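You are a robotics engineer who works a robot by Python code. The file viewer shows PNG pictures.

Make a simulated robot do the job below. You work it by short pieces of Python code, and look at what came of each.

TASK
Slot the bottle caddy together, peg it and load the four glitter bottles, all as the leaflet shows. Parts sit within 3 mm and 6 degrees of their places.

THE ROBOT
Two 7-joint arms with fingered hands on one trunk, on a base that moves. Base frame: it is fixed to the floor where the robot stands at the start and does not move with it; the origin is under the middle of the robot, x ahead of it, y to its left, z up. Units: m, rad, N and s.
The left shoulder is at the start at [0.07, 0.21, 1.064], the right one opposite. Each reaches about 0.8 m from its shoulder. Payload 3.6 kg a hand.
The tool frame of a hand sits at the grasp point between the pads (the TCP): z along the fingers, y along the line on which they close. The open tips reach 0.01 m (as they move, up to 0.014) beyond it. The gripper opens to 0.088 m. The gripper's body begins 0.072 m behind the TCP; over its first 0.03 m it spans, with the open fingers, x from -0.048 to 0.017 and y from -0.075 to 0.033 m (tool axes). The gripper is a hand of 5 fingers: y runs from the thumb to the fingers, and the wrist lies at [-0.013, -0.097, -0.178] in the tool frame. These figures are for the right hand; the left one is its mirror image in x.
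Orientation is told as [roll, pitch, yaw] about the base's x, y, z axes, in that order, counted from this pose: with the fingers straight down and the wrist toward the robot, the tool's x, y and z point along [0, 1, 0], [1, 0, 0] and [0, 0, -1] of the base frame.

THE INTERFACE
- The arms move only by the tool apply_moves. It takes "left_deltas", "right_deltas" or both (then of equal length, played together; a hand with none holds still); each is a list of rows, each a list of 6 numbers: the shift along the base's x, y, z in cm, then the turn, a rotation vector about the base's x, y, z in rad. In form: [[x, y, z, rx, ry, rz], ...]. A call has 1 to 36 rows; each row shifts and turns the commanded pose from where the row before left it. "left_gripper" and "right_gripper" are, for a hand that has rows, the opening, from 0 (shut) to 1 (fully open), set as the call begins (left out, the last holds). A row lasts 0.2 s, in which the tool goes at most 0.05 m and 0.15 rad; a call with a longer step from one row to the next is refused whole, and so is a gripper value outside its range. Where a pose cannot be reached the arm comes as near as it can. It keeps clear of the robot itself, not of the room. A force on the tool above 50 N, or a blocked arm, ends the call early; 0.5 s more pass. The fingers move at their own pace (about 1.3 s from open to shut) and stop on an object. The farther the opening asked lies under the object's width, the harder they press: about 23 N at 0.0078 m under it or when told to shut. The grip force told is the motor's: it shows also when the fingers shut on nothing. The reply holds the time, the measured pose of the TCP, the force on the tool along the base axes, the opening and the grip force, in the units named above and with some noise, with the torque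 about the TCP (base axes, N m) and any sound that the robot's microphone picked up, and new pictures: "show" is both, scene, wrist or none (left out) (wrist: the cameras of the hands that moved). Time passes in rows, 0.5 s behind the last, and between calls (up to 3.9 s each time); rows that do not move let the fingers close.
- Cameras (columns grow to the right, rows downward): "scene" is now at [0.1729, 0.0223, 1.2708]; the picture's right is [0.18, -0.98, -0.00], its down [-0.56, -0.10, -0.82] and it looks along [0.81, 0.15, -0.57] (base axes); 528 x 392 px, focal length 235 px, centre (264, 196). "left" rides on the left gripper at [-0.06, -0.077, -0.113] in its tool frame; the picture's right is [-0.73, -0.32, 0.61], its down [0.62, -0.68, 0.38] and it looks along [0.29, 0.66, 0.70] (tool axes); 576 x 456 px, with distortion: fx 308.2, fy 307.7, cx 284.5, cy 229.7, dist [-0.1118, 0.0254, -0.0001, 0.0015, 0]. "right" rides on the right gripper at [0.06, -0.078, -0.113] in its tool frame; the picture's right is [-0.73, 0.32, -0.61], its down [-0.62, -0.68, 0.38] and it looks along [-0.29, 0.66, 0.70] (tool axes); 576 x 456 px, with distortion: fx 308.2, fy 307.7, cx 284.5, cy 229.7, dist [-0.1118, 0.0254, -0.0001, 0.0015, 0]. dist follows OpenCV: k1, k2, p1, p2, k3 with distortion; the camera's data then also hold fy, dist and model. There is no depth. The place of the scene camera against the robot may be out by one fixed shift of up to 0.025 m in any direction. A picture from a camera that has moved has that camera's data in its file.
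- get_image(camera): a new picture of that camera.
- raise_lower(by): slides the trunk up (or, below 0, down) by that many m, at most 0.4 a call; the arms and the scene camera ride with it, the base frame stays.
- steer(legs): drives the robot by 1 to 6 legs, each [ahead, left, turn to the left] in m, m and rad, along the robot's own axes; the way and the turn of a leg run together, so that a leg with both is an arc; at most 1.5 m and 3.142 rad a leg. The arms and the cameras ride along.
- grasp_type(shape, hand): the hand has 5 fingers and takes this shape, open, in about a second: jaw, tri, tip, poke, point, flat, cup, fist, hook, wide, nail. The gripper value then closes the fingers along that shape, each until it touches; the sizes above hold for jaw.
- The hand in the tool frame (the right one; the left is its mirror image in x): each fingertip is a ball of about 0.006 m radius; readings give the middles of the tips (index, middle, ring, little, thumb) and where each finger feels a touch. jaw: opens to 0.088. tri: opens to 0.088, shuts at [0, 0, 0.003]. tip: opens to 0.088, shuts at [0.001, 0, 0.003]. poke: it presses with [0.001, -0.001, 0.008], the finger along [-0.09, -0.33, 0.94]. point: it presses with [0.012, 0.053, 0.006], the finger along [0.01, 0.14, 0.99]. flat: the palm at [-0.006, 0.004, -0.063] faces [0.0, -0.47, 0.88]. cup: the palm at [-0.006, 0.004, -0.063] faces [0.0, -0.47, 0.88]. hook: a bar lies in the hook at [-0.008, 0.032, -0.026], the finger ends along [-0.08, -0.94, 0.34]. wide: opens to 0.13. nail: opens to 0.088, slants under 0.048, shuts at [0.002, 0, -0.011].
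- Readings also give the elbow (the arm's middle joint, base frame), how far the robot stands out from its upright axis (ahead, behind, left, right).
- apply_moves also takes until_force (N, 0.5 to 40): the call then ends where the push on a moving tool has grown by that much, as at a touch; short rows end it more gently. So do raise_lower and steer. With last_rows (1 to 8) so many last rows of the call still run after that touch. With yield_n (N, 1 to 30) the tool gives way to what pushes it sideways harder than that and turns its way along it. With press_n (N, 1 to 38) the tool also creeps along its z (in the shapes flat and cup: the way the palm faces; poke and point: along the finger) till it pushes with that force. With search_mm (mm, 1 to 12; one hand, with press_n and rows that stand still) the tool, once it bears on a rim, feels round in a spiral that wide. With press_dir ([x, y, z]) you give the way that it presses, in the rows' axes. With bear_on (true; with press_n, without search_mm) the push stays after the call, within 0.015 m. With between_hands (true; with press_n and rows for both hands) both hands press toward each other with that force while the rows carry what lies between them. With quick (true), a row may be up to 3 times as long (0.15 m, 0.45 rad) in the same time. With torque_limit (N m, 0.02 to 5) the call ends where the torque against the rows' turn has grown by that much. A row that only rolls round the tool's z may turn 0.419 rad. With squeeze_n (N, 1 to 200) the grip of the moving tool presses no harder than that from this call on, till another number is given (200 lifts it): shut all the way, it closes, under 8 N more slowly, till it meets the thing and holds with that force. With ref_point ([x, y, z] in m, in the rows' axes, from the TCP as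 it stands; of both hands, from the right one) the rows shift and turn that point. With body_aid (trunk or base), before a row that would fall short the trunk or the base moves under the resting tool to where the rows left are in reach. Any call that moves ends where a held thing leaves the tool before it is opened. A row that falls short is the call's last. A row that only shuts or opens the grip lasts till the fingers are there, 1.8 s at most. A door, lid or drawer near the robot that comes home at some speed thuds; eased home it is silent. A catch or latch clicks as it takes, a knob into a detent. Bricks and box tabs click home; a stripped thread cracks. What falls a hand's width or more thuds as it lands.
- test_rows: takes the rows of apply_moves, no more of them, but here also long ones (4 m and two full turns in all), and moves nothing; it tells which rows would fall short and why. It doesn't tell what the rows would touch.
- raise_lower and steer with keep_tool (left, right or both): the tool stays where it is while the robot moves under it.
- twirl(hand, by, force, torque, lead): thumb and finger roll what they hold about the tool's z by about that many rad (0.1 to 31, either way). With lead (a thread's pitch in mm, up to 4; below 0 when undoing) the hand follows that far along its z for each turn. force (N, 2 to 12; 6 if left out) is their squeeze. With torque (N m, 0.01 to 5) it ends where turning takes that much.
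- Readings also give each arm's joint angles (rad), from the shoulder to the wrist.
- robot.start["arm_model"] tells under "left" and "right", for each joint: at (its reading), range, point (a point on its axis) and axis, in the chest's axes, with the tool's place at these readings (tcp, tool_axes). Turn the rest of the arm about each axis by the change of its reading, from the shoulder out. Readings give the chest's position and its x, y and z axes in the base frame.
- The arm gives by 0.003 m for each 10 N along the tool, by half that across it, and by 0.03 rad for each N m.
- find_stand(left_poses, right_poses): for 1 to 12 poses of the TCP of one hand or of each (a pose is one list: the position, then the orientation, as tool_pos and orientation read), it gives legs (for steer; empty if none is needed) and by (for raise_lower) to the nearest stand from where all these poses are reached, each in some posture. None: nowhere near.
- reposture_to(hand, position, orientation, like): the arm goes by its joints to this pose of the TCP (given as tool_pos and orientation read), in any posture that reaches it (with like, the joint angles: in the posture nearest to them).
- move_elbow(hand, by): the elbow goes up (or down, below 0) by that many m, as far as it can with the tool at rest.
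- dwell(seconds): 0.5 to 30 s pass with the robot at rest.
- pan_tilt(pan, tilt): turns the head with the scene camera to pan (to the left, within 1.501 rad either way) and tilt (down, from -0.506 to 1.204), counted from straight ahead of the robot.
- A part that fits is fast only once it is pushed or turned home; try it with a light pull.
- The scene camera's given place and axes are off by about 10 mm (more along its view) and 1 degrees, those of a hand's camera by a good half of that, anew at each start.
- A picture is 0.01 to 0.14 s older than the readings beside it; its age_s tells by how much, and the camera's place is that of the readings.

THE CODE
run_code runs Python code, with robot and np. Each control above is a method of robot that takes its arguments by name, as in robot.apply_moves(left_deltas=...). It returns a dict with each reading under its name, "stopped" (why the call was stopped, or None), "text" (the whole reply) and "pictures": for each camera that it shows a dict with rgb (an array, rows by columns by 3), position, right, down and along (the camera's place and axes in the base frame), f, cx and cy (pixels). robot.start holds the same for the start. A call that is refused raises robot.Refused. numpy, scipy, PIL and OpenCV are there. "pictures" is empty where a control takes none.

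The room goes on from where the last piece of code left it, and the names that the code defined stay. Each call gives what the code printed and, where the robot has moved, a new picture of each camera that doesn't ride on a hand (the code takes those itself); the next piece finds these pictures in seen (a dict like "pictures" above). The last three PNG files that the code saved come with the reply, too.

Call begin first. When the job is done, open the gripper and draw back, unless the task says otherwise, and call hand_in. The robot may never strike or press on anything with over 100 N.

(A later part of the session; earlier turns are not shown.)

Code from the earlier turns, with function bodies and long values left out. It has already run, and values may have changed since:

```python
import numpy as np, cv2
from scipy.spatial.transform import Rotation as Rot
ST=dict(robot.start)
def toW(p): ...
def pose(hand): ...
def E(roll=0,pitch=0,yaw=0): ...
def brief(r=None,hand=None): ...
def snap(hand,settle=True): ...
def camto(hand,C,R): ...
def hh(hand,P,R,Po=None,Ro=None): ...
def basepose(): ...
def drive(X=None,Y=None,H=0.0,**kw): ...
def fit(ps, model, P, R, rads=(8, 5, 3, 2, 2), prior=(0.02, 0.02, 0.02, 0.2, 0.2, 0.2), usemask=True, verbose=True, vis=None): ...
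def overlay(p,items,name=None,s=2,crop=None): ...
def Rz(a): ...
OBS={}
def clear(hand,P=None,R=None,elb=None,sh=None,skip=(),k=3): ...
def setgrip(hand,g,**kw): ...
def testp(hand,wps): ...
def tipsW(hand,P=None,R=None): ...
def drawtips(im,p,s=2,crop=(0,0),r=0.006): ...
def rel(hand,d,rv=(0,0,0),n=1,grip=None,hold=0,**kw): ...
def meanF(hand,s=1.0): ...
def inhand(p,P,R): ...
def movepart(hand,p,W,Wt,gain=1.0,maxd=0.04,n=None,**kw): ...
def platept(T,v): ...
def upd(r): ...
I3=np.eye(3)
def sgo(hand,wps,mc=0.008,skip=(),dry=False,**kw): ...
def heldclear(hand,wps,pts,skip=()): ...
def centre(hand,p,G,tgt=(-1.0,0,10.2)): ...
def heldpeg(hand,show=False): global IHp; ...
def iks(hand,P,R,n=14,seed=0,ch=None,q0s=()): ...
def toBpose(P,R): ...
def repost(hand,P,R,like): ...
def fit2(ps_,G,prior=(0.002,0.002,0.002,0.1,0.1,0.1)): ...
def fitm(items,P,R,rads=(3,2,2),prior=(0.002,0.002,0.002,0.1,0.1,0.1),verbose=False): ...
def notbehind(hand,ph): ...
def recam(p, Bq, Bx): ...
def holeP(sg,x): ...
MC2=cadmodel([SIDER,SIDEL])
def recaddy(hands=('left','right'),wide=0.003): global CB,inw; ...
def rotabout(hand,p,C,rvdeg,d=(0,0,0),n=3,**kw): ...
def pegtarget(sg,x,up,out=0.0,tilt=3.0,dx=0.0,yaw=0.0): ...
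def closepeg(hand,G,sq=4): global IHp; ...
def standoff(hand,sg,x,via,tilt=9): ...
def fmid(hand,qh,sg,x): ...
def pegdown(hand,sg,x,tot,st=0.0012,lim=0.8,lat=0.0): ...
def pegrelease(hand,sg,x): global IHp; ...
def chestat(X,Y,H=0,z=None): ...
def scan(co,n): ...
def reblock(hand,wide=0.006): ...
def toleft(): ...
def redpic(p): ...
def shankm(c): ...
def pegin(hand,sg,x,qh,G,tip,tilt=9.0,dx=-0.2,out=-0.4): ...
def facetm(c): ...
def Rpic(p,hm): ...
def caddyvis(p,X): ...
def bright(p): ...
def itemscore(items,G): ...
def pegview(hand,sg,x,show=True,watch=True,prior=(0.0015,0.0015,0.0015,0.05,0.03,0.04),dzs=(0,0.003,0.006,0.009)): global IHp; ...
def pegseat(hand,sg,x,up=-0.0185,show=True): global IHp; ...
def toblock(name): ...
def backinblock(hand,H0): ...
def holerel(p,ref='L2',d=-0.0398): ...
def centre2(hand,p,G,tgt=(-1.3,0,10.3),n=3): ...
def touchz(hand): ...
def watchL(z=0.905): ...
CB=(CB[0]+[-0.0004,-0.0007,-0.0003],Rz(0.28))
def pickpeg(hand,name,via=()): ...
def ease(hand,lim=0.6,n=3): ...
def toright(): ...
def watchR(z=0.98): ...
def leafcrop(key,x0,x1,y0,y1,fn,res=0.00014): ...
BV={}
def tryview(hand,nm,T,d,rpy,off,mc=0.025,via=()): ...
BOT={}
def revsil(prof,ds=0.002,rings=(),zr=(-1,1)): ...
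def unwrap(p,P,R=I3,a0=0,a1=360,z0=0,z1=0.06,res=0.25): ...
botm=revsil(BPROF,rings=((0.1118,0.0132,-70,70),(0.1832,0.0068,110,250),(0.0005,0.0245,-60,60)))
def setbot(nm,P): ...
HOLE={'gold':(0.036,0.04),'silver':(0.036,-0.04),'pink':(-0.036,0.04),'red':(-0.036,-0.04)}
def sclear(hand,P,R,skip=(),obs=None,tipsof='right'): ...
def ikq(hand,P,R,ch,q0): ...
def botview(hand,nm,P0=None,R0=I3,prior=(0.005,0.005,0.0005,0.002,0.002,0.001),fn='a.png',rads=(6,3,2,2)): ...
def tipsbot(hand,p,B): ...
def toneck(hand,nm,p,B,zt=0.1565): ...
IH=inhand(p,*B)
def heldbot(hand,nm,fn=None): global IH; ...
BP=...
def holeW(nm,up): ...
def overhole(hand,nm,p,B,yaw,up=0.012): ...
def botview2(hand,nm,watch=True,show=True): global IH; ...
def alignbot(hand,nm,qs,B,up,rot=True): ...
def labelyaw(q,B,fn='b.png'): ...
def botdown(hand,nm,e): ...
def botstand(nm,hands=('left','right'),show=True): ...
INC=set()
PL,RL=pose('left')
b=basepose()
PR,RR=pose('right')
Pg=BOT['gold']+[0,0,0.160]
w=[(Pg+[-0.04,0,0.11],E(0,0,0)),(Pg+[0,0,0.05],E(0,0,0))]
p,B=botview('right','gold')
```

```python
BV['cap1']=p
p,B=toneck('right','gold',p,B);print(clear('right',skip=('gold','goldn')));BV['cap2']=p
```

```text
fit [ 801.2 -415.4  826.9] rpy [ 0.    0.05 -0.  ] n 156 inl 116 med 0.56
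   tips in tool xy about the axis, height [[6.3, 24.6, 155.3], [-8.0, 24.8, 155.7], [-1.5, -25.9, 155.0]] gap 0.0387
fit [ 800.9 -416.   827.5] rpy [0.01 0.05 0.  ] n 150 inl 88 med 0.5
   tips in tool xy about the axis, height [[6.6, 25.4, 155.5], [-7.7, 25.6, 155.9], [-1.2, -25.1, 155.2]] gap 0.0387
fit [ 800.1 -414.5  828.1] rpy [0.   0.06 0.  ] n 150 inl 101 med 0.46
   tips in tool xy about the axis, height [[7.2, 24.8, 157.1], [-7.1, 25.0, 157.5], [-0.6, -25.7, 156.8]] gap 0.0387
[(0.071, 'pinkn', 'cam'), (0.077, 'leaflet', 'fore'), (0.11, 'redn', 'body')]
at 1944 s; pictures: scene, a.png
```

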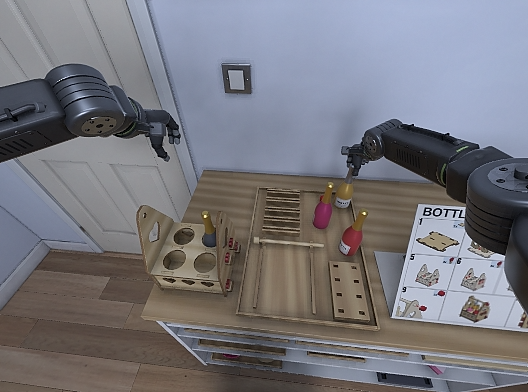

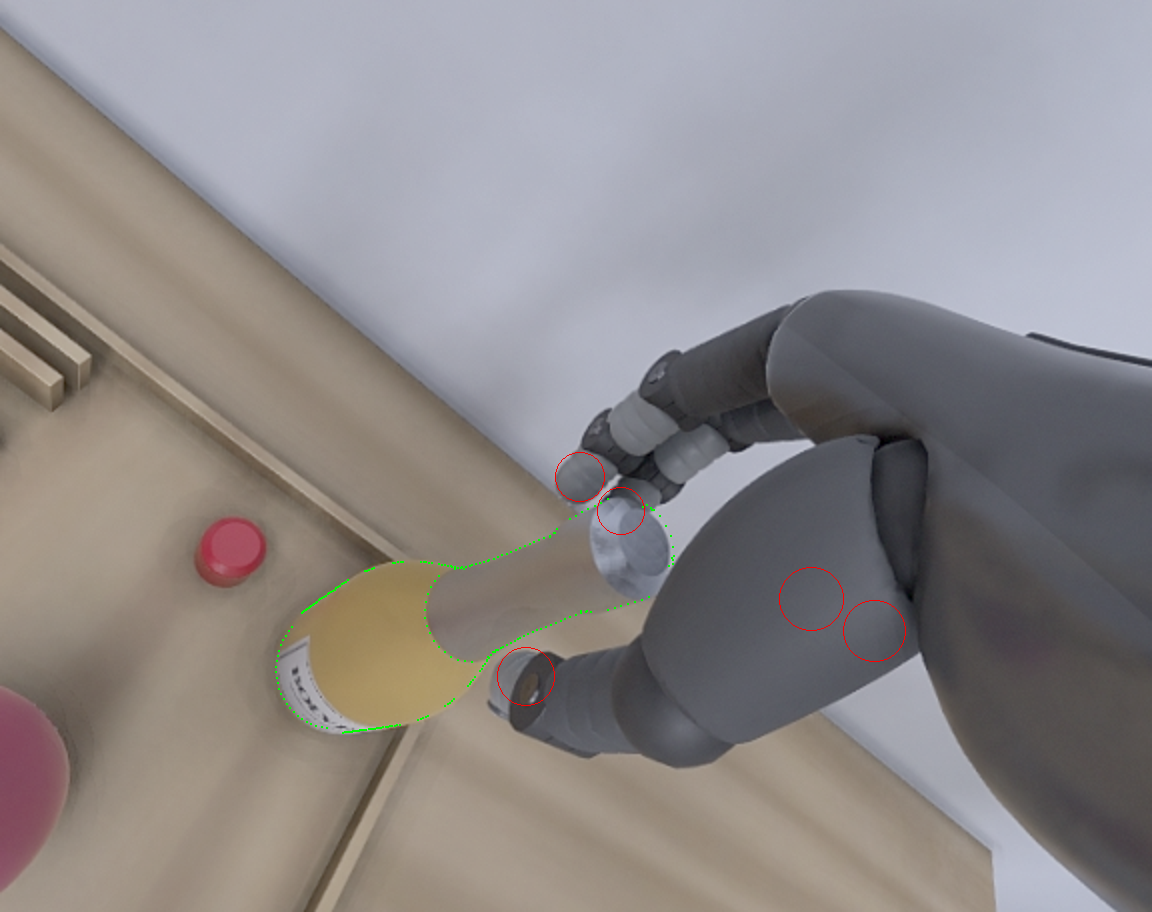

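```python
rel('right',np.array([0,0,-0.002]),n=2,hold=1);B=(B[0]*[1,1,0]+[0,0,0.826],B[1]);BOT['gold']=B[0]
def grabbot(hand,nm,B):
    global IH
    F0=meanF(hand,0.8)
    setgrip(hand,0.0,squeeze_n=5);print(meanF(hand,0.6).round(2),ST[hand+'_finger_gap'],ST.get(hand+'_touch'))
    setgrip(hand,0.0,squeeze_n=16);print(meanF(hand,0.6).round(2),ST[hand+'_finger_gap'],ST[hand+'_gripper_force'],ST.get(hand+'_touch'))
    p=snap(hand);IH=inhand(p,*B);p,B=heldbot(hand,nm)
    r=rel(hand,np.array([0,0,0.008]),n=4,hold=2);print('weight',(meanF(hand,1.0)-F0).round(2))
    p,B=heldbot(hand,nm);upd(robot.dwell(seconds=3));return heldbot(hand,nm,'a.png')
p,B=grabbot('right','gold',B)
```

```text
[ 0.48 -0.16  0.03] 0.0147 [[0.0063, 0.0098, 0.0039], [-0.0057, 0.009, 0.0027], None, None, [-0.0003, -0.0104, 0.0015]]
[ 0.33 -0.45  0.19] 0.0125 16.1 [[0.0063, 0.009, 0.0027], [-0.0064, 0.0091, 0.0037], None, None, [0.0006, -0.0097, 0.0018]]
  bottle [ 799.4 -415.2  827.7] lean(deg, bottom toward X,Y) [0.05 0.14] pinch [ -0.4   0.  155.1] gap 0.0127 F [ 0.6  0.3 -0.5] [1, 1, 0, 0, 1]
weight [ 0.33 -0.   -3.49]
  bottle [ 797.1 -413.4  836.2] lean(deg, bottom toward X,Y) [-0.53  0.15] pinch [ -0.2  -0.5 154.8] gap 0.0125 F [-0.2 -0.1 -3.7] [1, 1, 0, 0, 1]
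  bottle [ 796.8 -413.1  836.8] lean(deg, bottom toward X,Y) [-0.54  0.38] pinch [ -0.1  -1.  154. ] gap 0.0125 F [ 0.4 -0.  -3.9] [1, 1, 0, 0, 1]
at 1957 s; pictures: scene, a.png
```

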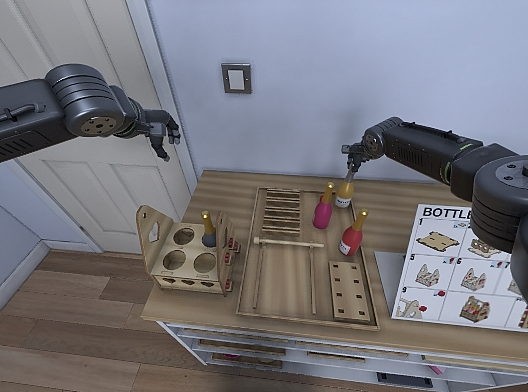

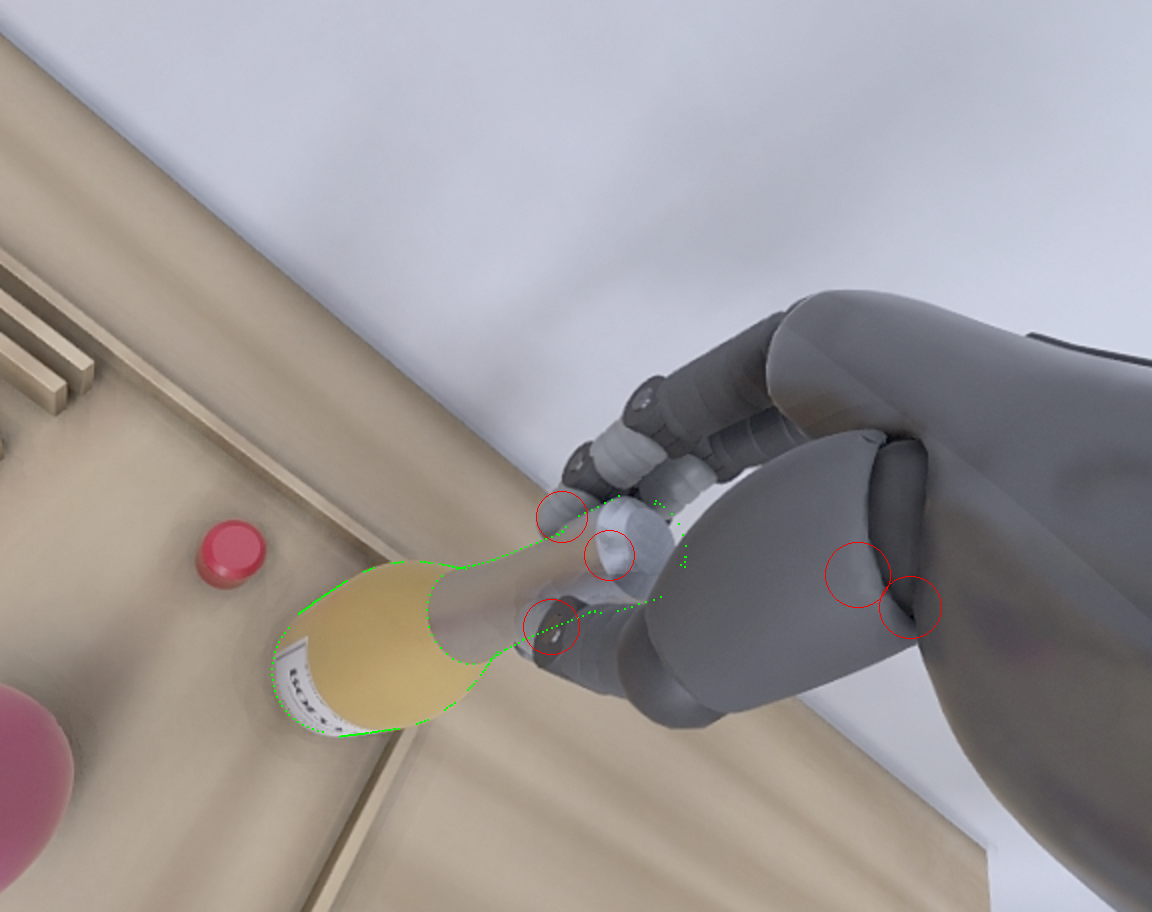

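```python
B=(B[0]-[0,0,0.002],B[1]);IH=inhand(p,*B)
del OBS['gold'],OBS['goldn']
PR,RR=pose('right');w=[(PR+[-0.005,0,0.195],RR),(np.array([0.70,-0.40,1.19]),E(0,0,0))]
print(heldclear('right',w,BP));sgo('right',w,step=0.02);p,B=heldbot('right','gold')
drive(-0.155,None);PR,RR=pose('right');b=basepose()
w=[(np.array([0.378,b[1]-0.155,1.11]),E(0,0,0))];print(heldclear('right',w,BP));sgo('right',w,step=0.02);print(ST['right_joint angles'])
drive(-0.155,0.205);p,B=heldbot('right','gold');brief()
ps_=recaddy(hands=('right',),wide=0.005);overlay(bright(ps_[0]),[(MC2,*CB),(botm,*B)],'a.png',2)
```

```text
[(0.016, 'rimR'), (0.024, 'table'), (0.0326, 'pinkn')]
right clear [(0.0767, 'pinkn', 'f4'), (0.1053, 'pink', 'f4'), (0.1184, 'redn', 'body')] 
  bottle [ 701.3 -400.  1032.2] lean(deg, bottom toward X,Y) [0.45 0.56] pinch [ -0.6  -0.3 154.4] gap 0.0115 F [ 0.   0.1 -3.3] [1, 1, 0, 0, 1]
base [-0.1595 -0.2222  0.0008] None
[(0.0863, 'leaflet'), (0.0882, 'pegs'), (0.0989, 'redn')]
right clear [(0.1482, 'leaflet', 'f1'), (0.1973, 'redn', 'f0'), (0.2358, 'pegs', 'f0')] 
[2.007, 0.771, -2.096, 2.014, 1.094, -1.061, 1.412]
base [-0.1552  0.2159 -0.0032] None
  bottle [378.   64.  952.4] lean(deg, bottom toward X,Y) [-1.36  0.9 ] pinch [  0.3  -0.7 154. ] gap 0.0114 F [ 0.2  0.1 -3.6] [1, 1, 0, 0, 1]
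left p [0.4006 0.4803 1.1689] rpy [ -0.2 -10.1  -0.6] F [ 0.1 -0.3 -0.7] T [ 0.03  0.   -0.02] gap 0.037 gf 0.1
right p [0.3826 0.0609 1.109 ] rpy [-0.3  0.1 -0.1] F [ 0.8  0.8 -4.1] T [ 0.03 -0.01  0.02] gap 0.0114 gf 16.0
track2 [516.1  15.5 841.4] rpy [-0.14  0.    0.31] [[488.0, 1137.0]]
at 1971 s; pictures: scene, a.png
```

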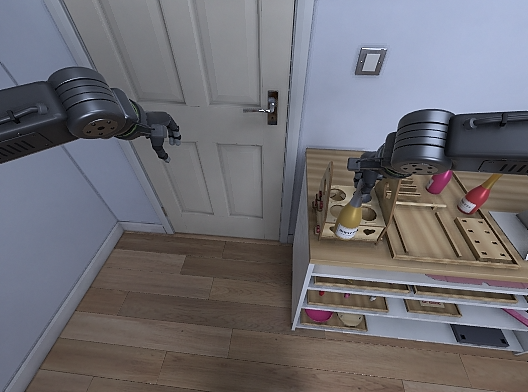

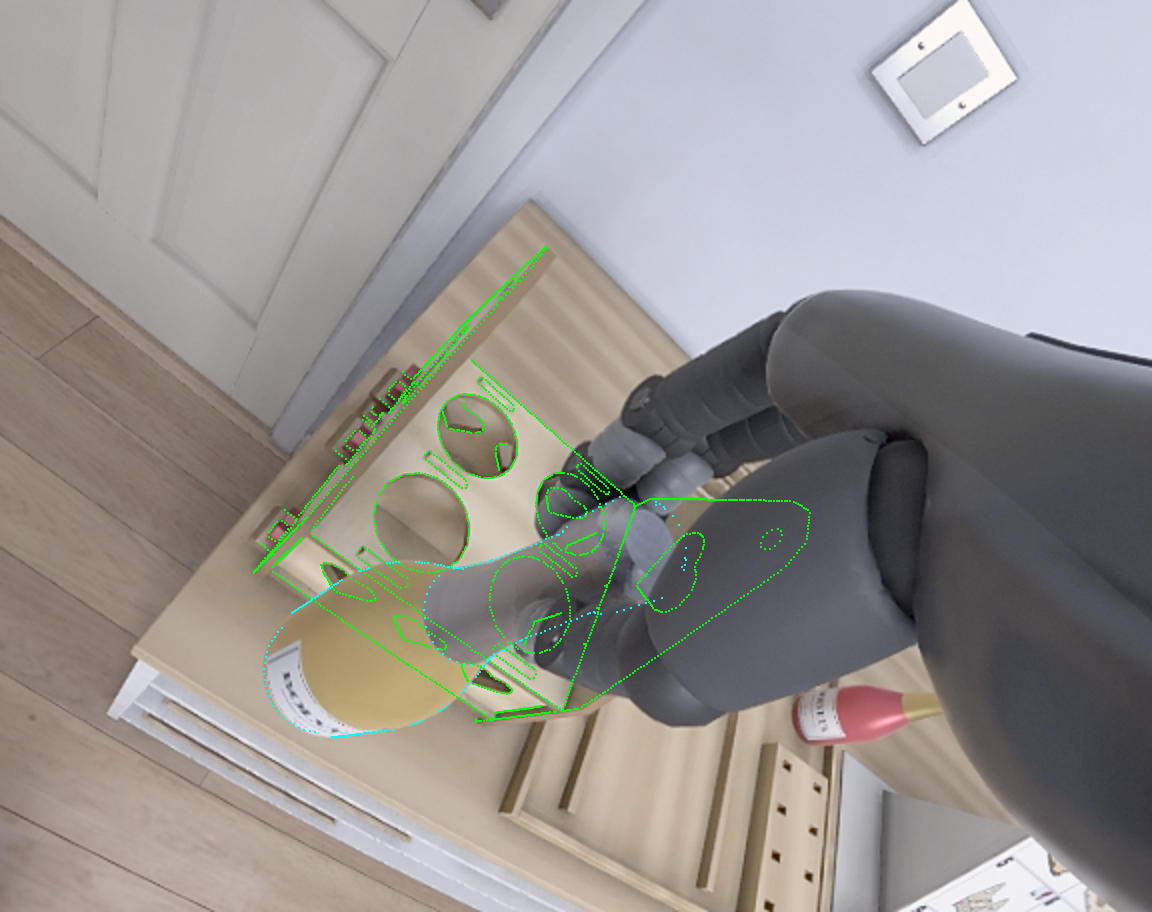

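```python
CB=(CB[0]*[1,1,0]+[0,0,0.842],CB[1]);setbot('silver',platept(CB,[*HOLE['silver'],0.0]))
p,B=overhole('right','gold',p,B,0.3)
def watchbot(hand,X=0.255,z=1.05):
    s=1 if hand=='left' else -1
    Rw_=E(0,-28,-8*s);Pw=camto(hand,(X,CB[0][1]+0.055*s,z),Rw_);Po,Ro=pose('right' if hand=='left' else 'left');print(Pw,hh(hand,Pw,Rw_),hh(hand,Pw,Rw_,Po-[0,0,0.1],Ro))
    sgo(hand,[(Pw+[0,0.12*s,0.06],Rw_),(Pw,Rw_)],mc=0.02)
watchbot('left');qs,B,e=botview2('right','gold')
```

```text
[(0.0131, 'cs1_0'), (0.0138, 'cs1_1'), (0.0145, 'cs1_2')]
right clear [(0.0385, 'cs1_3', 'f0'), (0.068, 'cs1_2', 'f0'), (0.0881, 'silvern', 'f1')] 
  bottle [549.5  55.6 942.7] lean(deg, bottom toward X,Y) [-1.08  0.45] pinch [ -0.   -0.1 154.5] gap 0.0109 F [-0.1  0.3 -3.2] [1, 1, 0, 0, 1]
[0.3895 0.109  0.9902] 0.1067084081491714 0.048922299864624305
left clear [(0.0254, 'cs1_1', 'f1'), (0.0424, 'cs1_2', 'f1'), (0.0447, 'cs1_0', 'f1')] 
  caddy seen [0.5 0.9 0.6] [0.4 1.8 0.6] 0.49 0.32
  1 cam: bottom-hole [ 0.3 -0.2 22.8] neck-hole [ 1.2 -2.9] F [ 0.3  0.1 -3.8]
  2 cam: bottom-hole [ 0.5  0.2 21.7] neck-hole [ 1.1 -2.6] F [ 0.3  0.1 -3.8]
at 1981 s; pictures: scene, a.png
```

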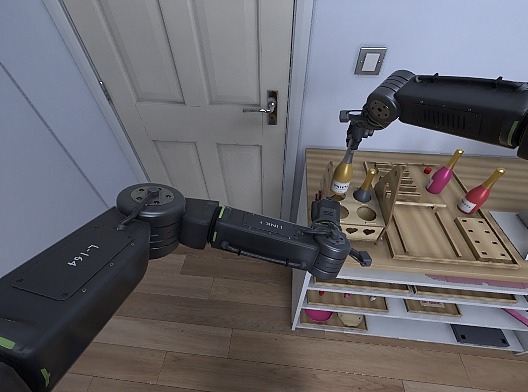

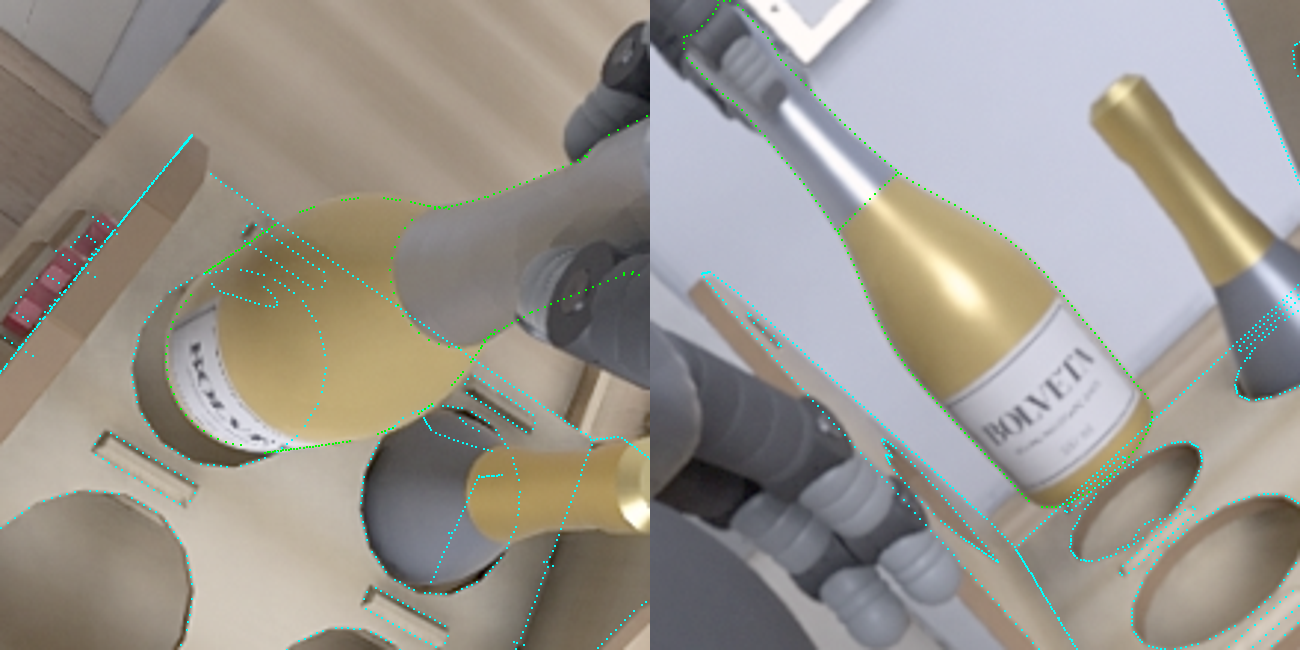

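```python
alignbot('right','gold',qs,B,0.005);qs,B,e=botview2('right','gold');labelyaw(qs[1],B)
```

```text
caddy seen [ 0.1  0.3 -0.6] [0.2 1.8 0.9] 0.31 0.34
  1 cam: bottom-hole [-4.7  6.8  7.9] neck-hole [-0.4  0.6] F [ 0.4 -0.2 -3.3]
  2 cam: bottom-hole [-4.3  6.3  5.8] neck-hole [-0.7  1.1] F [ 0.4 -0.2 -3.3]
at 1983 s; pictures: scene, a.png, b.png
```

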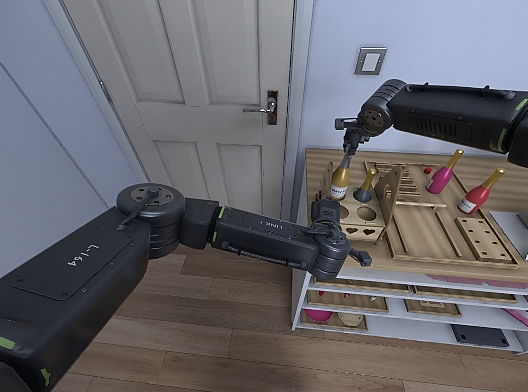

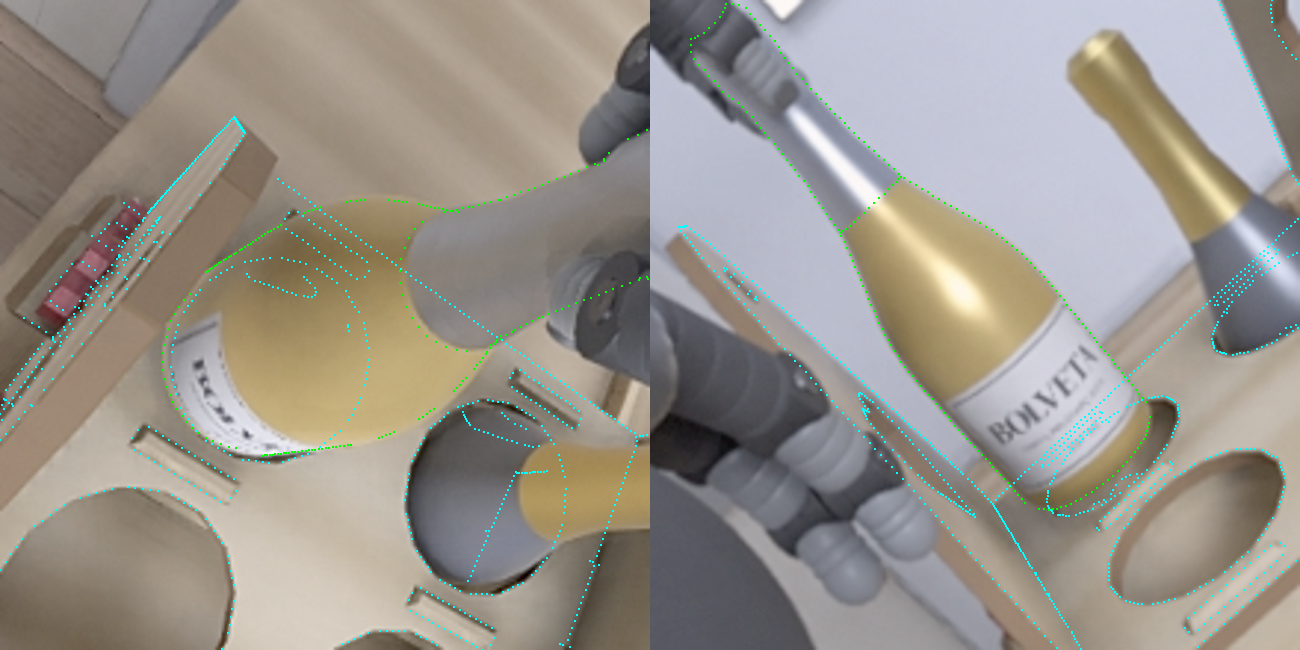

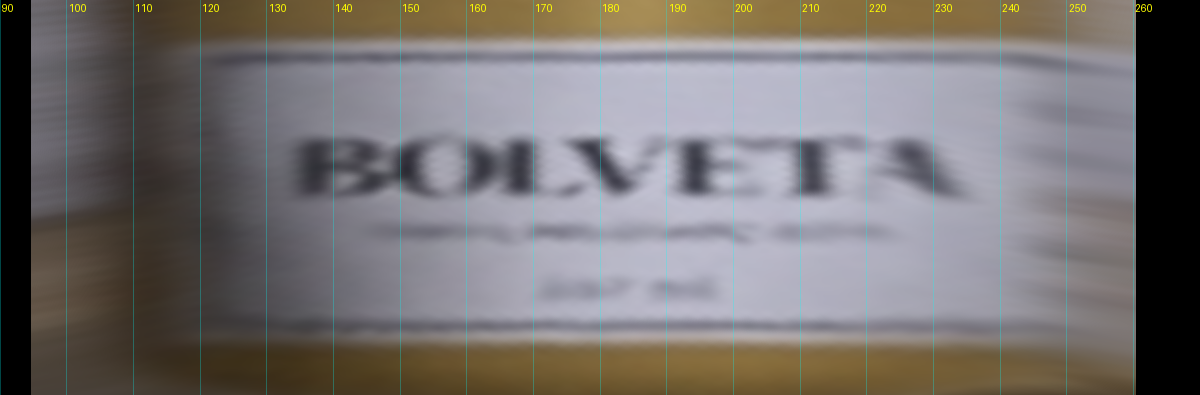

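```python
for i in range(4):
    qs,B,e=botview2('right','gold',show=False);print(np.array(ST['right_fingertips'])[[0,1,4]].round(4).tolist())
```

```text
caddy seen [ 0.2  0.3 -0.8] [0.2 1.8 0.9] 0.31 0.34
  1 cam: bottom-hole [-5.   6.4  7.4] neck-hole [-0.5  0.3] F [-0.2  0.1 -3.7]
  2 cam: bottom-hole [-4.5  5.9  5.4] neck-hole [-0.9  1. ] F [-0.2  0.1 -3.7]
[[0.0084, 0.0121, 0.0031], [-0.0057, 0.0121, 0.003], [-0.0004, -0.0128, 0.0012]]
  caddy seen [ 0.2  0.3 -0.8] [0.2 1.7 0.9] 0.32 0.31
  1 cam: bottom-hole [-2.6  2.4  7.3] neck-hole [-0.5  0.2] F [-0.   0.2 -3.5]
  2 cam: bottom-hole [-2.2  1.9  5.5] neck-hole [-0.7  0.7] F [-0.   0.2 -3.5]
[[0.0078, 0.0115, 0.003], [-0.0083, 0.0107, 0.0025], [0.0009, -0.0129, 0.0021]]
  caddy seen [ 0.2  0.2 -0.8] [0.2 1.7 0.8] 0.32 0.29
  1 cam: bottom-hole [-2.8  3.   7.3] neck-hole [-0.6  0.2] F [-0.5  0.3 -3.8]
  2 cam: bottom-hole [-2.5  2.6  5.5] neck-hole [-1.1  1. ] F [-0.5  0.3 -3.8]
[[0.0078, 0.0115, 0.003], [-0.0083, 0.0107, 0.0025], [0.0012, -0.0148, 0.0019]]
  caddy seen [ 0.2  0.3 -0.8] [0.2 1.7 0.9] 0.33 0.33
  1 cam: bottom-hole [-2.8  4.   7.6] neck-hole [-0.7  0.3] F [-0.1  0.2 -3.2]
  2 cam: bottom-hole [-2.3  3.5  5.4] neck-hole [-1.3  1. ] F [-0.1  0.2 -3.2]
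[[0.0085, 0.0116, 0.003], [-0.0083, 0.0107, 0.0025], [0.0004, -0.0127, 0.0015]]
at 1985 s; pictures: scene
```

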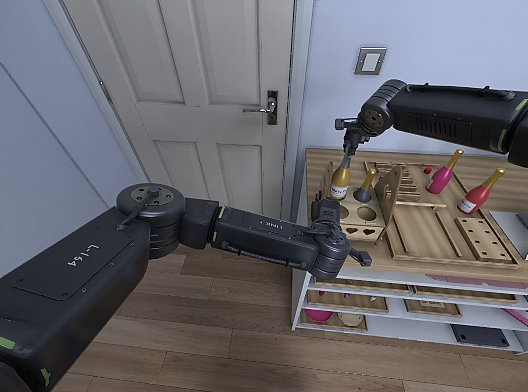

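```python
rel('right',np.array([0.0027,-0.003,-0.002]),n=3,hold=1)
qs,B,e=botview2('right','gold',show=False)
if np.abs(e[:2]).max()<2.5:
    r=rel('right',np.array([-e[0]*0.0004,-e[1]*0.0004,-0.018]),n=8,until_force=2.2)
    qs,B,e=botview2('right','gold')
```

```text
caddy seen [ 0.2  0.7 -0.5] [0.2 1.7 0.9] 0.35 0.32
  1 cam: bottom-hole [-2.1 -0.1  4.7] neck-hole [ 1.4 -1.8] F [ 0.3 -0.  -3.2]
  2 cam: bottom-hole [-1.7 -0.6  2.6] neck-hole [ 0.9 -1.2] F [ 0.3 -0.  -3.2]
  caddy seen [0.6 1.1 0.6] [0.3 1.8 0.9] 0.28 0.35
  1 cam: bottom-hole [ -0.8   1.1 -11.7] neck-hole [ 2.7 -1.6] F [ 0.2 -0.1 -3.4]
  2 cam: bottom-hole [ -0.5   0.7 -13.1] neck-hole [ 2.9 -1.5] F [ 0.2 -0.1 -3.4]
at 1989 s; pictures: scene, a.png
```

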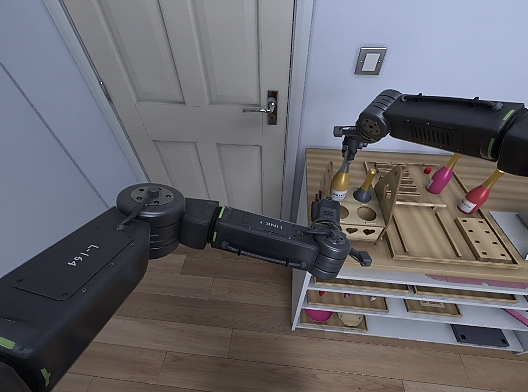

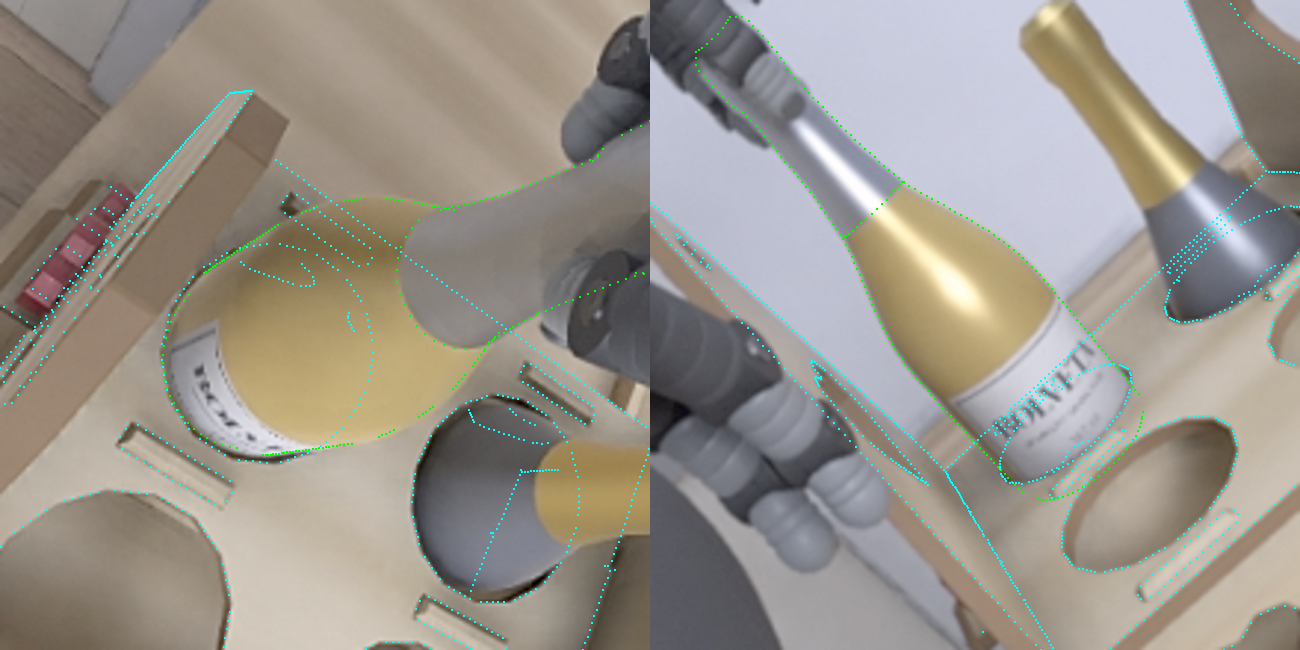

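```python
def alignbot(hand,nm,qs,B,up,yaw=0.0,g=1.0):
    z=B[1][:,2];rv=np.cross(z,[0,0,1.])*g;Rt=Rz(yaw)@Rot.from_rotvec(rv).as_matrix()@B[1]
    neck=holeW(nm,up)+[0,0,0.157]
    return movepart(hand,qs[0],B,(neck-Rt[:,2]*0.157,Rt),n=5,until_force=2.5)
alignbot('right','gold',qs,B,-0.025,yaw=-3.5,g=0.6);qs,B,e=botview2('right','gold',show=False)
botdown('right','gold',e);qs,B,e=botview2('right','gold')
```

```text
caddy seen [0.4 0.5 0.6] [0.2 1.7 0.9] 0.32 0.28
  1 cam: bottom-hole [ -0.2   1.7 -25.6] neck-hole [0.7 0.8] F [ 0.   0.2 -3. ]
  2 cam: bottom-hole [  0.    1.3 -25.8] neck-hole [0.6 1. ] F [ 0.   0.2 -3. ]
[(0.0184, 'cs1_3', 'palm'), (0.0224, 'cs1_2', 'f0'), (0.0285, 'cs1_1', 'f0')] 0.048972443793463175
[ 0.3  0.2 -3.6]
    1 [-0.1 -0.2 -3.7]
    2 [-0.5  0.3 -3.3]
    3 [-0.1  0.2 -2.9]
    4 [-1.   0.5 -0.3]
  caddy seen [0.6 1.4 1. ] [0.2 1.7 0.9] 0.4 0.27
  1 cam: bottom-hole [ -1.6   0.3 -73.9] neck-hole [0.1 0.9] F [-0.3  0.1 -0.3]
  2 cam: bottom-hole [ -2.5   0.4 -73.9] neck-hole [0.  1.2] F [-0.3  0.1 -0.3]
at 2000 s; pictures: scene, a.png
```

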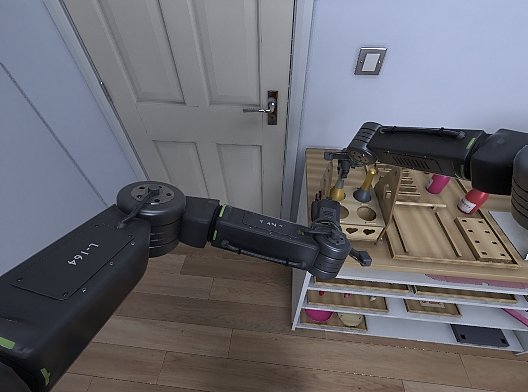

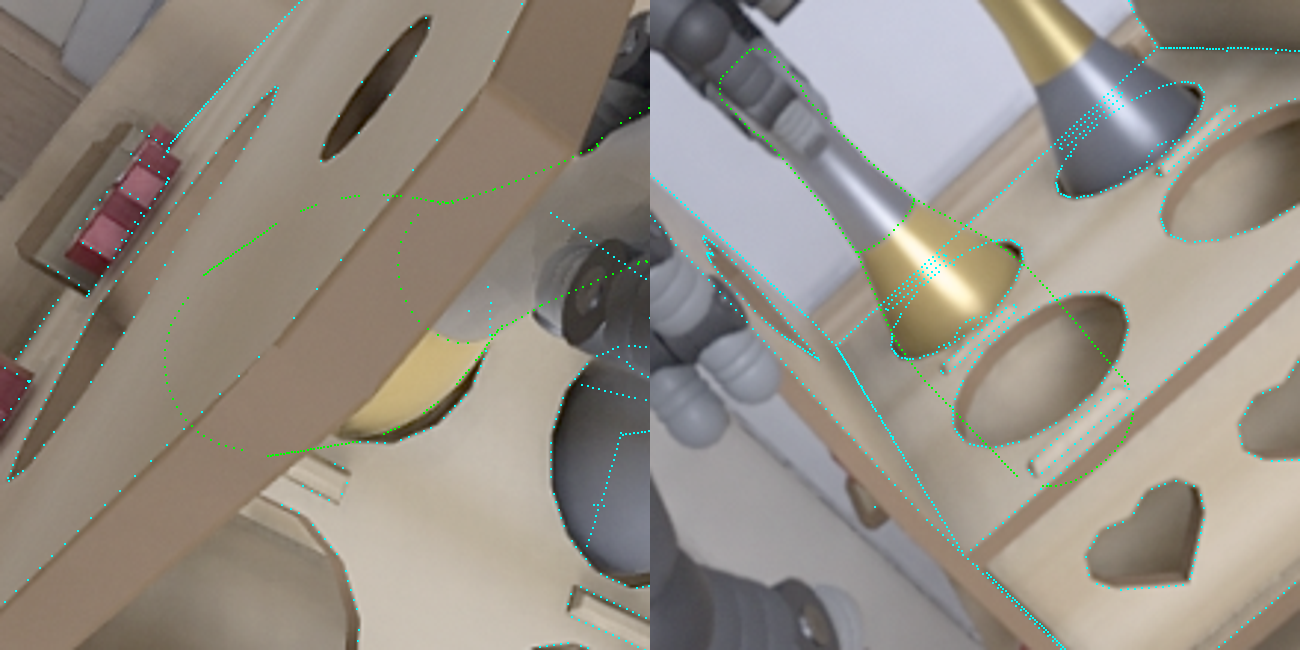

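```python
def letgo(hand,nm):
    s=1 if hand=='left' else -1
    setgrip(hand,0.42);upd(robot.dwell(seconds=1.0));print(meanF(hand,0.6).round(1),ST.get(hand+'_touch'))
    PL,RL=pose(hand);r=rel(hand,np.array([0,0,0.045]),n=8,until_force=3)
    if r['stopped']:raise Exception('touch')
    setbot(nm,platept(CB,[*HOLE[nm],0.0]));INC.add(nm)
    sgo(hand,[(PL+[-0.01,0.025*s,0.10],E(0,0,0))])
    return botstand(nm)
qs,off=letgo('right','gold')
```

```text
[ 0.1 -0.1  0.1] None
right clear [(0.0218, 'goldn', 'f1'), (0.0315, 'cs1_3', 'f4'), (0.038, 'cs1_2', 'f0')] 
  caddy left [0.2 1.6 0.9] 0.28
  caddy right [0.5 0.9 0.6] 0.44
fit [551.5  56.7 843.7] rpy [ 0.01 -0.01 -0.  ] n 171 inl 124 med 0.38
  off [-0.3  1.   1.7]
at 2008 s; pictures: scene, a.png
```

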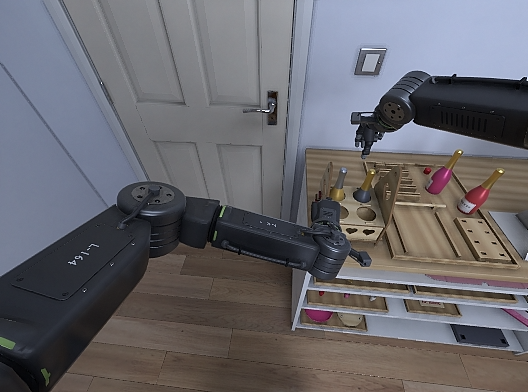

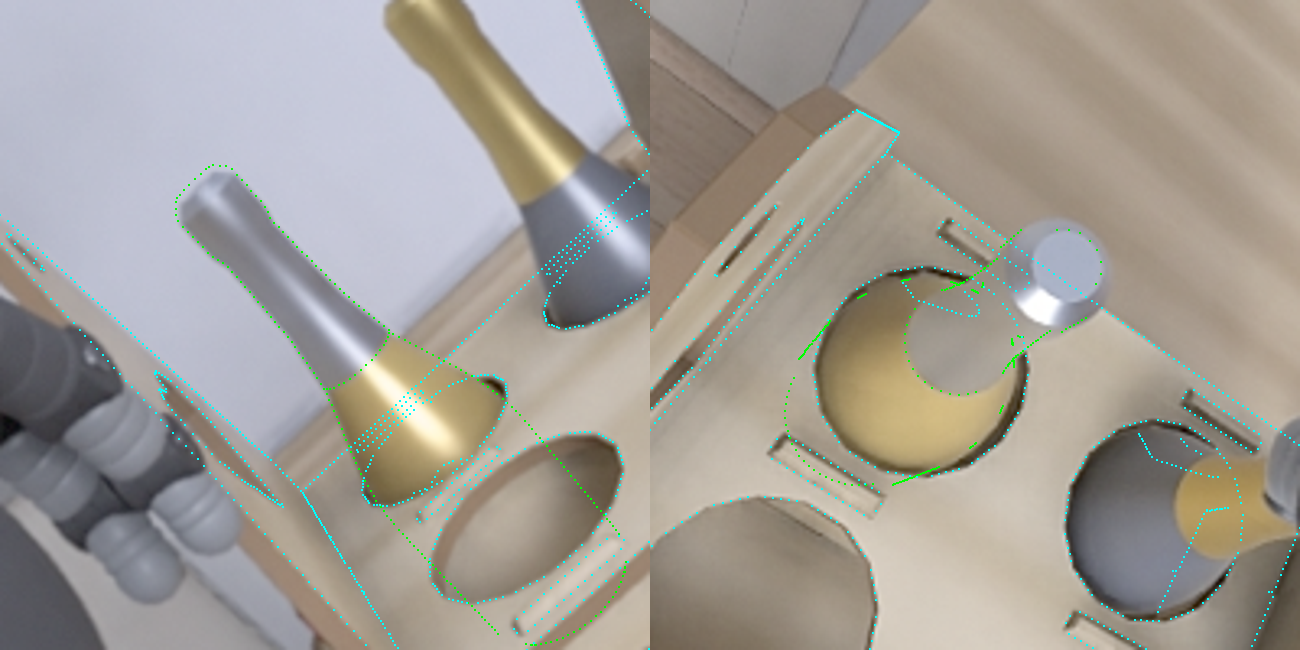

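```python
def parkboth(first):
    b=basepose()
    for hand in (first,'left' if first=='right' else 'right'):
        s=1 if hand=='left' else -1;P,R=pose(hand)
        if P[2]>1.08: w=[(np.array([P[0]-0.04,P[1]+0.02*s,1.16]),E(0,0,0)),(np.array([b[0]+0.55,b[1]+0.25*s,1.17]),E(0,-8,0))]
        else: w=[(P+[-0.01,0.10*s,0.07],R),(np.array([b[0]+0.55,b[1]+0.25*s,1.15]),E(0,-8,0))]
        sgo(hand,w,mc=0.015)
    print(ST['left_joint angles'],ST['right_joint angles'])
parkboth('right');drive(0.02,-0.45);print(clear('left'),clear('right'))
Pg=BOT['red']+[0,0,0.160];Rg=E(0,0,-70)
w=[(Pg+[-0.02,0.06,0.13],E(0,0,-40)),(Pg+[0,0,0.05],Rg)];print(testp('left',w+[(Pg,Rg),(Pg+[0,0,0.2],Rg)]),sclear('left',Pg,Rg,skip=('red','redn'),tipsof='left'))
sgo('left',w,mc=0.01,grip=0.45);print(ST['left_joint angles'],clear('left'))
p,B=botview('left','red')
```

```text
right clear [(0.0689, 'cs1_3', 'f0'), (0.0757, 'goldn', 'f0'), (0.0815, 'silvern', 'f1')] 
left clear [(0.0298, 'cs1_1', 'f1'), (0.0449, 'cs1_2', 'f1'), (0.0508, 'cs1_0', 'f1')] 
[1.763, 1.129, -1.726, 2.044, 0.979, -1.101, 1.08] [2.124, 1.075, -2.103, 2.042, 1.07, -0.988, 1.15]
base [ 0.0219 -0.4583  0.0028] None
[(0.143, 'cs-1_3', 'palm'), (0.173, 'cs-1_2', 'palm'), (0.202, 'silvern', 'palm')] [(0.104, 'leaflet', 'palm'), (0.237, 'leafstand', 'palm'), (0.329, 'redn', 'palm')]
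(11, 'every row is in reach') (59, 'pinkn', 'palm')
left clear [(0.0175, 'redn', 'f1'), (0.0601, 'leaflet', 'f0'), (0.0848, 'pinkn', 'palm')] 
[1.415, 0.482, -1.588, 1.293, 1.782, -0.862, -0.545] [(0.046, 'redn', 'palm'), (0.066, 'leaflet', 'palm'), (0.085, 'pinkn', 'palm')]
fit [ 616.4 -414.   826. ] rpy [ 0.02 -0.    0.  ] n 157 inl 103 med 0.33
   tips in tool xy about the axis, height [[-5.5, 27.7, 207.0], [8.8, 27.9, 206.1], [1.2, -23.7, 206.8]] gap 0.0386
at 2025 s; pictures: scene, a.png
```

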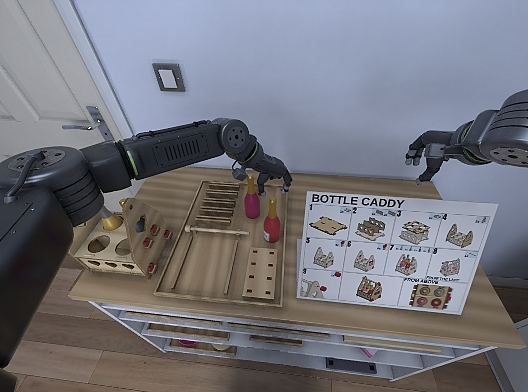

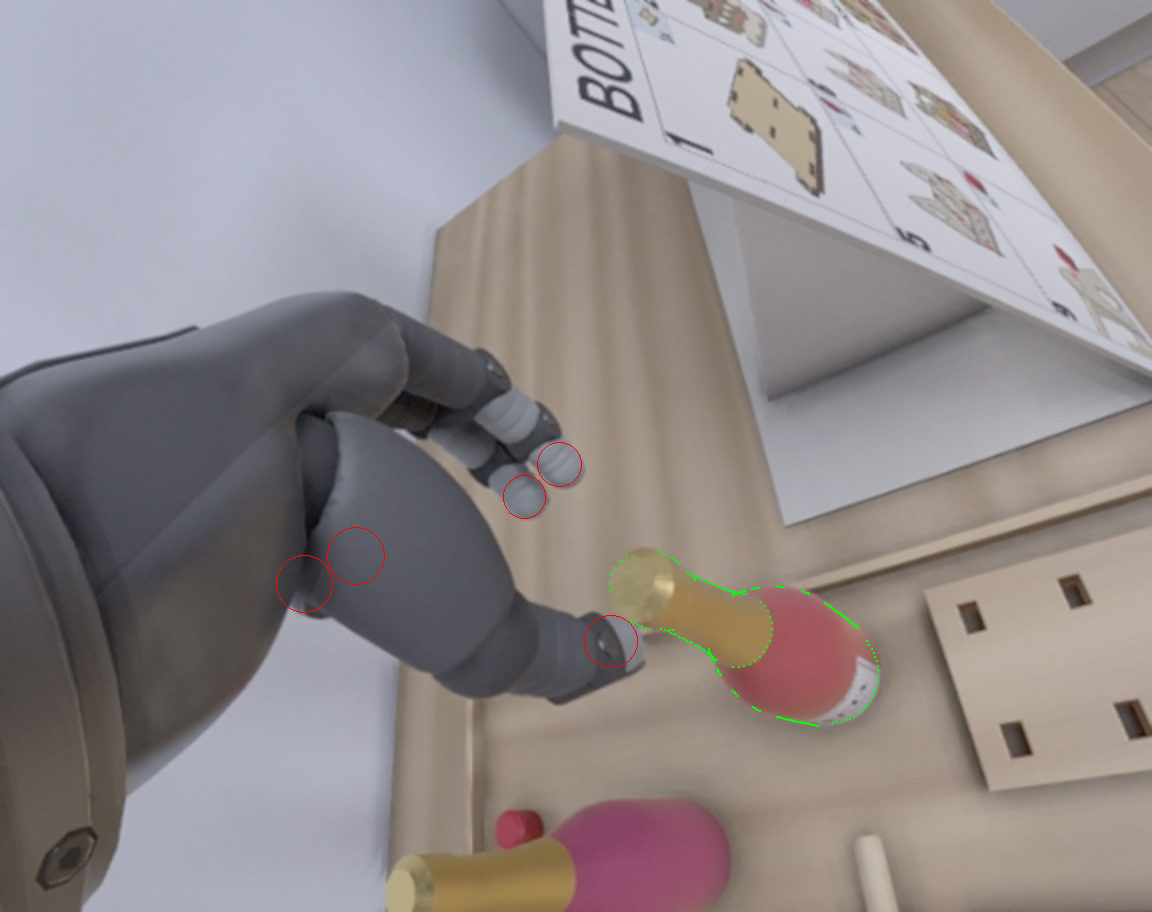

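```python
PL,RL=pose('left');sgo('left',[(PL,E(0,0,-78))],mc=0.008)
def botview(hand,nm,P0=None,R0=I3,prior=(0.005,0.005,0.0001,0.002,0.002,0.001),fn='a.png',rads=(6,3,2,2)):
    p=snap(hand);P,R=fit([p],botm,(BOT[nm] if P0 is None else P0)*[1,1,0]+[0,0,0.8265],R0,rads=rads,prior=prior)
    T=(tipsW(hand,p['tP'],p['tR'])[[0,1,4]]-P)@R*1000;Tt=T.copy();Tt[:,:2]=(T*[1,1,0])@R.T@p['tR'][:,:2]
    print('   tips in tool xy about the axis, height',Tt.round(1).tolist(),'gap',ST[hand+'_finger_gap'])
    if fn:drawtips(overlay(bright(p),[(botm,P,R)],s=2),p,s=2,crop=(0,0)).save(fn)
    return p,(P,R)
p,B=botview('left','red',B[0]);p,B=toneck('left','red',p,B,zt=0.156);print(clear('left',skip=('red','redn')))
c=tipsbot('left',p,B)
if np.abs(c[:2]).max()<0.0025: p,B=grabbot('left','red',B)
```

```text
left clear [(0.0189, 'redn', 'f4'), (0.0565, 'leaflet', 'f0'), (0.0857, 'pinkn', 'palm')] 
fit [ 616.5 -413.5  826.5] rpy [ 0.01 -0.01 -0.  ] n 172 inl 107 med 0.35
   tips in tool xy about the axis, height [[-5.0, 26.7, 204.8], [9.3, 26.9, 203.9], [1.7, -24.7, 205.2]] gap 0.0386
fit [ 617.6 -414.   826.5] rpy [ 0.   -0.07 -0.  ] n 148 inl 98 med 0.45
   tips in tool xy about the axis, height [[-5.9, 24.3, 158.3], [8.4, 24.5, 157.4], [0.8, -27.1, 158.7]] gap 0.0386
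fit [ 615.8 -413.8  826.5] rpy [-0.02 -0.03  0.  ] n 148 inl 100 med 0.44
   tips in tool xy about the axis, height [[-7.4, 25.6, 155.3], [6.9, 25.8, 154.4], [-0.7, -25.8, 155.7]] gap 0.0386
fit [ 617.6 -414.4  826.5] rpy [-0.05 -0.01  0.  ] n 145 inl 95 med 0.54
   tips in tool xy about the axis, height [[-7.1, 24.2, 155.8], [7.2, 24.4, 154.9], [-0.4, -27.2, 156.2]] gap 0.0386
[(0.059, 'pinkn', 'palm'), (0.074, 'leaflet', 'palm'), (0.107, 'pink', 'palm')]
[ 0.21 -0.64 -0.06] 0.0145 [[-0.0052, 0.0082, 0.0042], [0.0051, 0.0084, 0.004], None, None, [-0.0003, -0.0113, 0.0023]]
[ 0.28 -0.27 -0.31] 0.0111 14.6 [[-0.0057, 0.0079, 0.0034], [0.006, 0.008, 0.0034], None, None, [0.0, -0.0104, 0.0022]]
  bottle [ 616.6 -415.5  825.8] lean(deg, bottom toward X,Y) [-0.05 -0.98] pinch [ -0.4   0.3 155.9] gap 0.0101 F [ 0.7 -0.5 -0.3] [1, 1, 0, 0, 1]
weight [ 0.08  0.25 -3.29]
  bottle [ 615.9 -414.4  832.8] lean(deg, bottom toward X,Y) [ 0.42 -1.12] pinch [  0.   -0.5 157.3] gap 0.009 F [ 0.2 -0.1 -3.5] [1, 1, 0, 0, 1]
  bottle [ 616.5 -415.4  832.8] lean(deg, bottom toward X,Y) [ 0.79 -1.67] pinch [  1.   -0.9 157.4] gap 0.0089 F [ 0.4 -0.1 -3.3] [1, 1, 0, 0, 1]
at 2045 s; pictures: scene, a.png
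```

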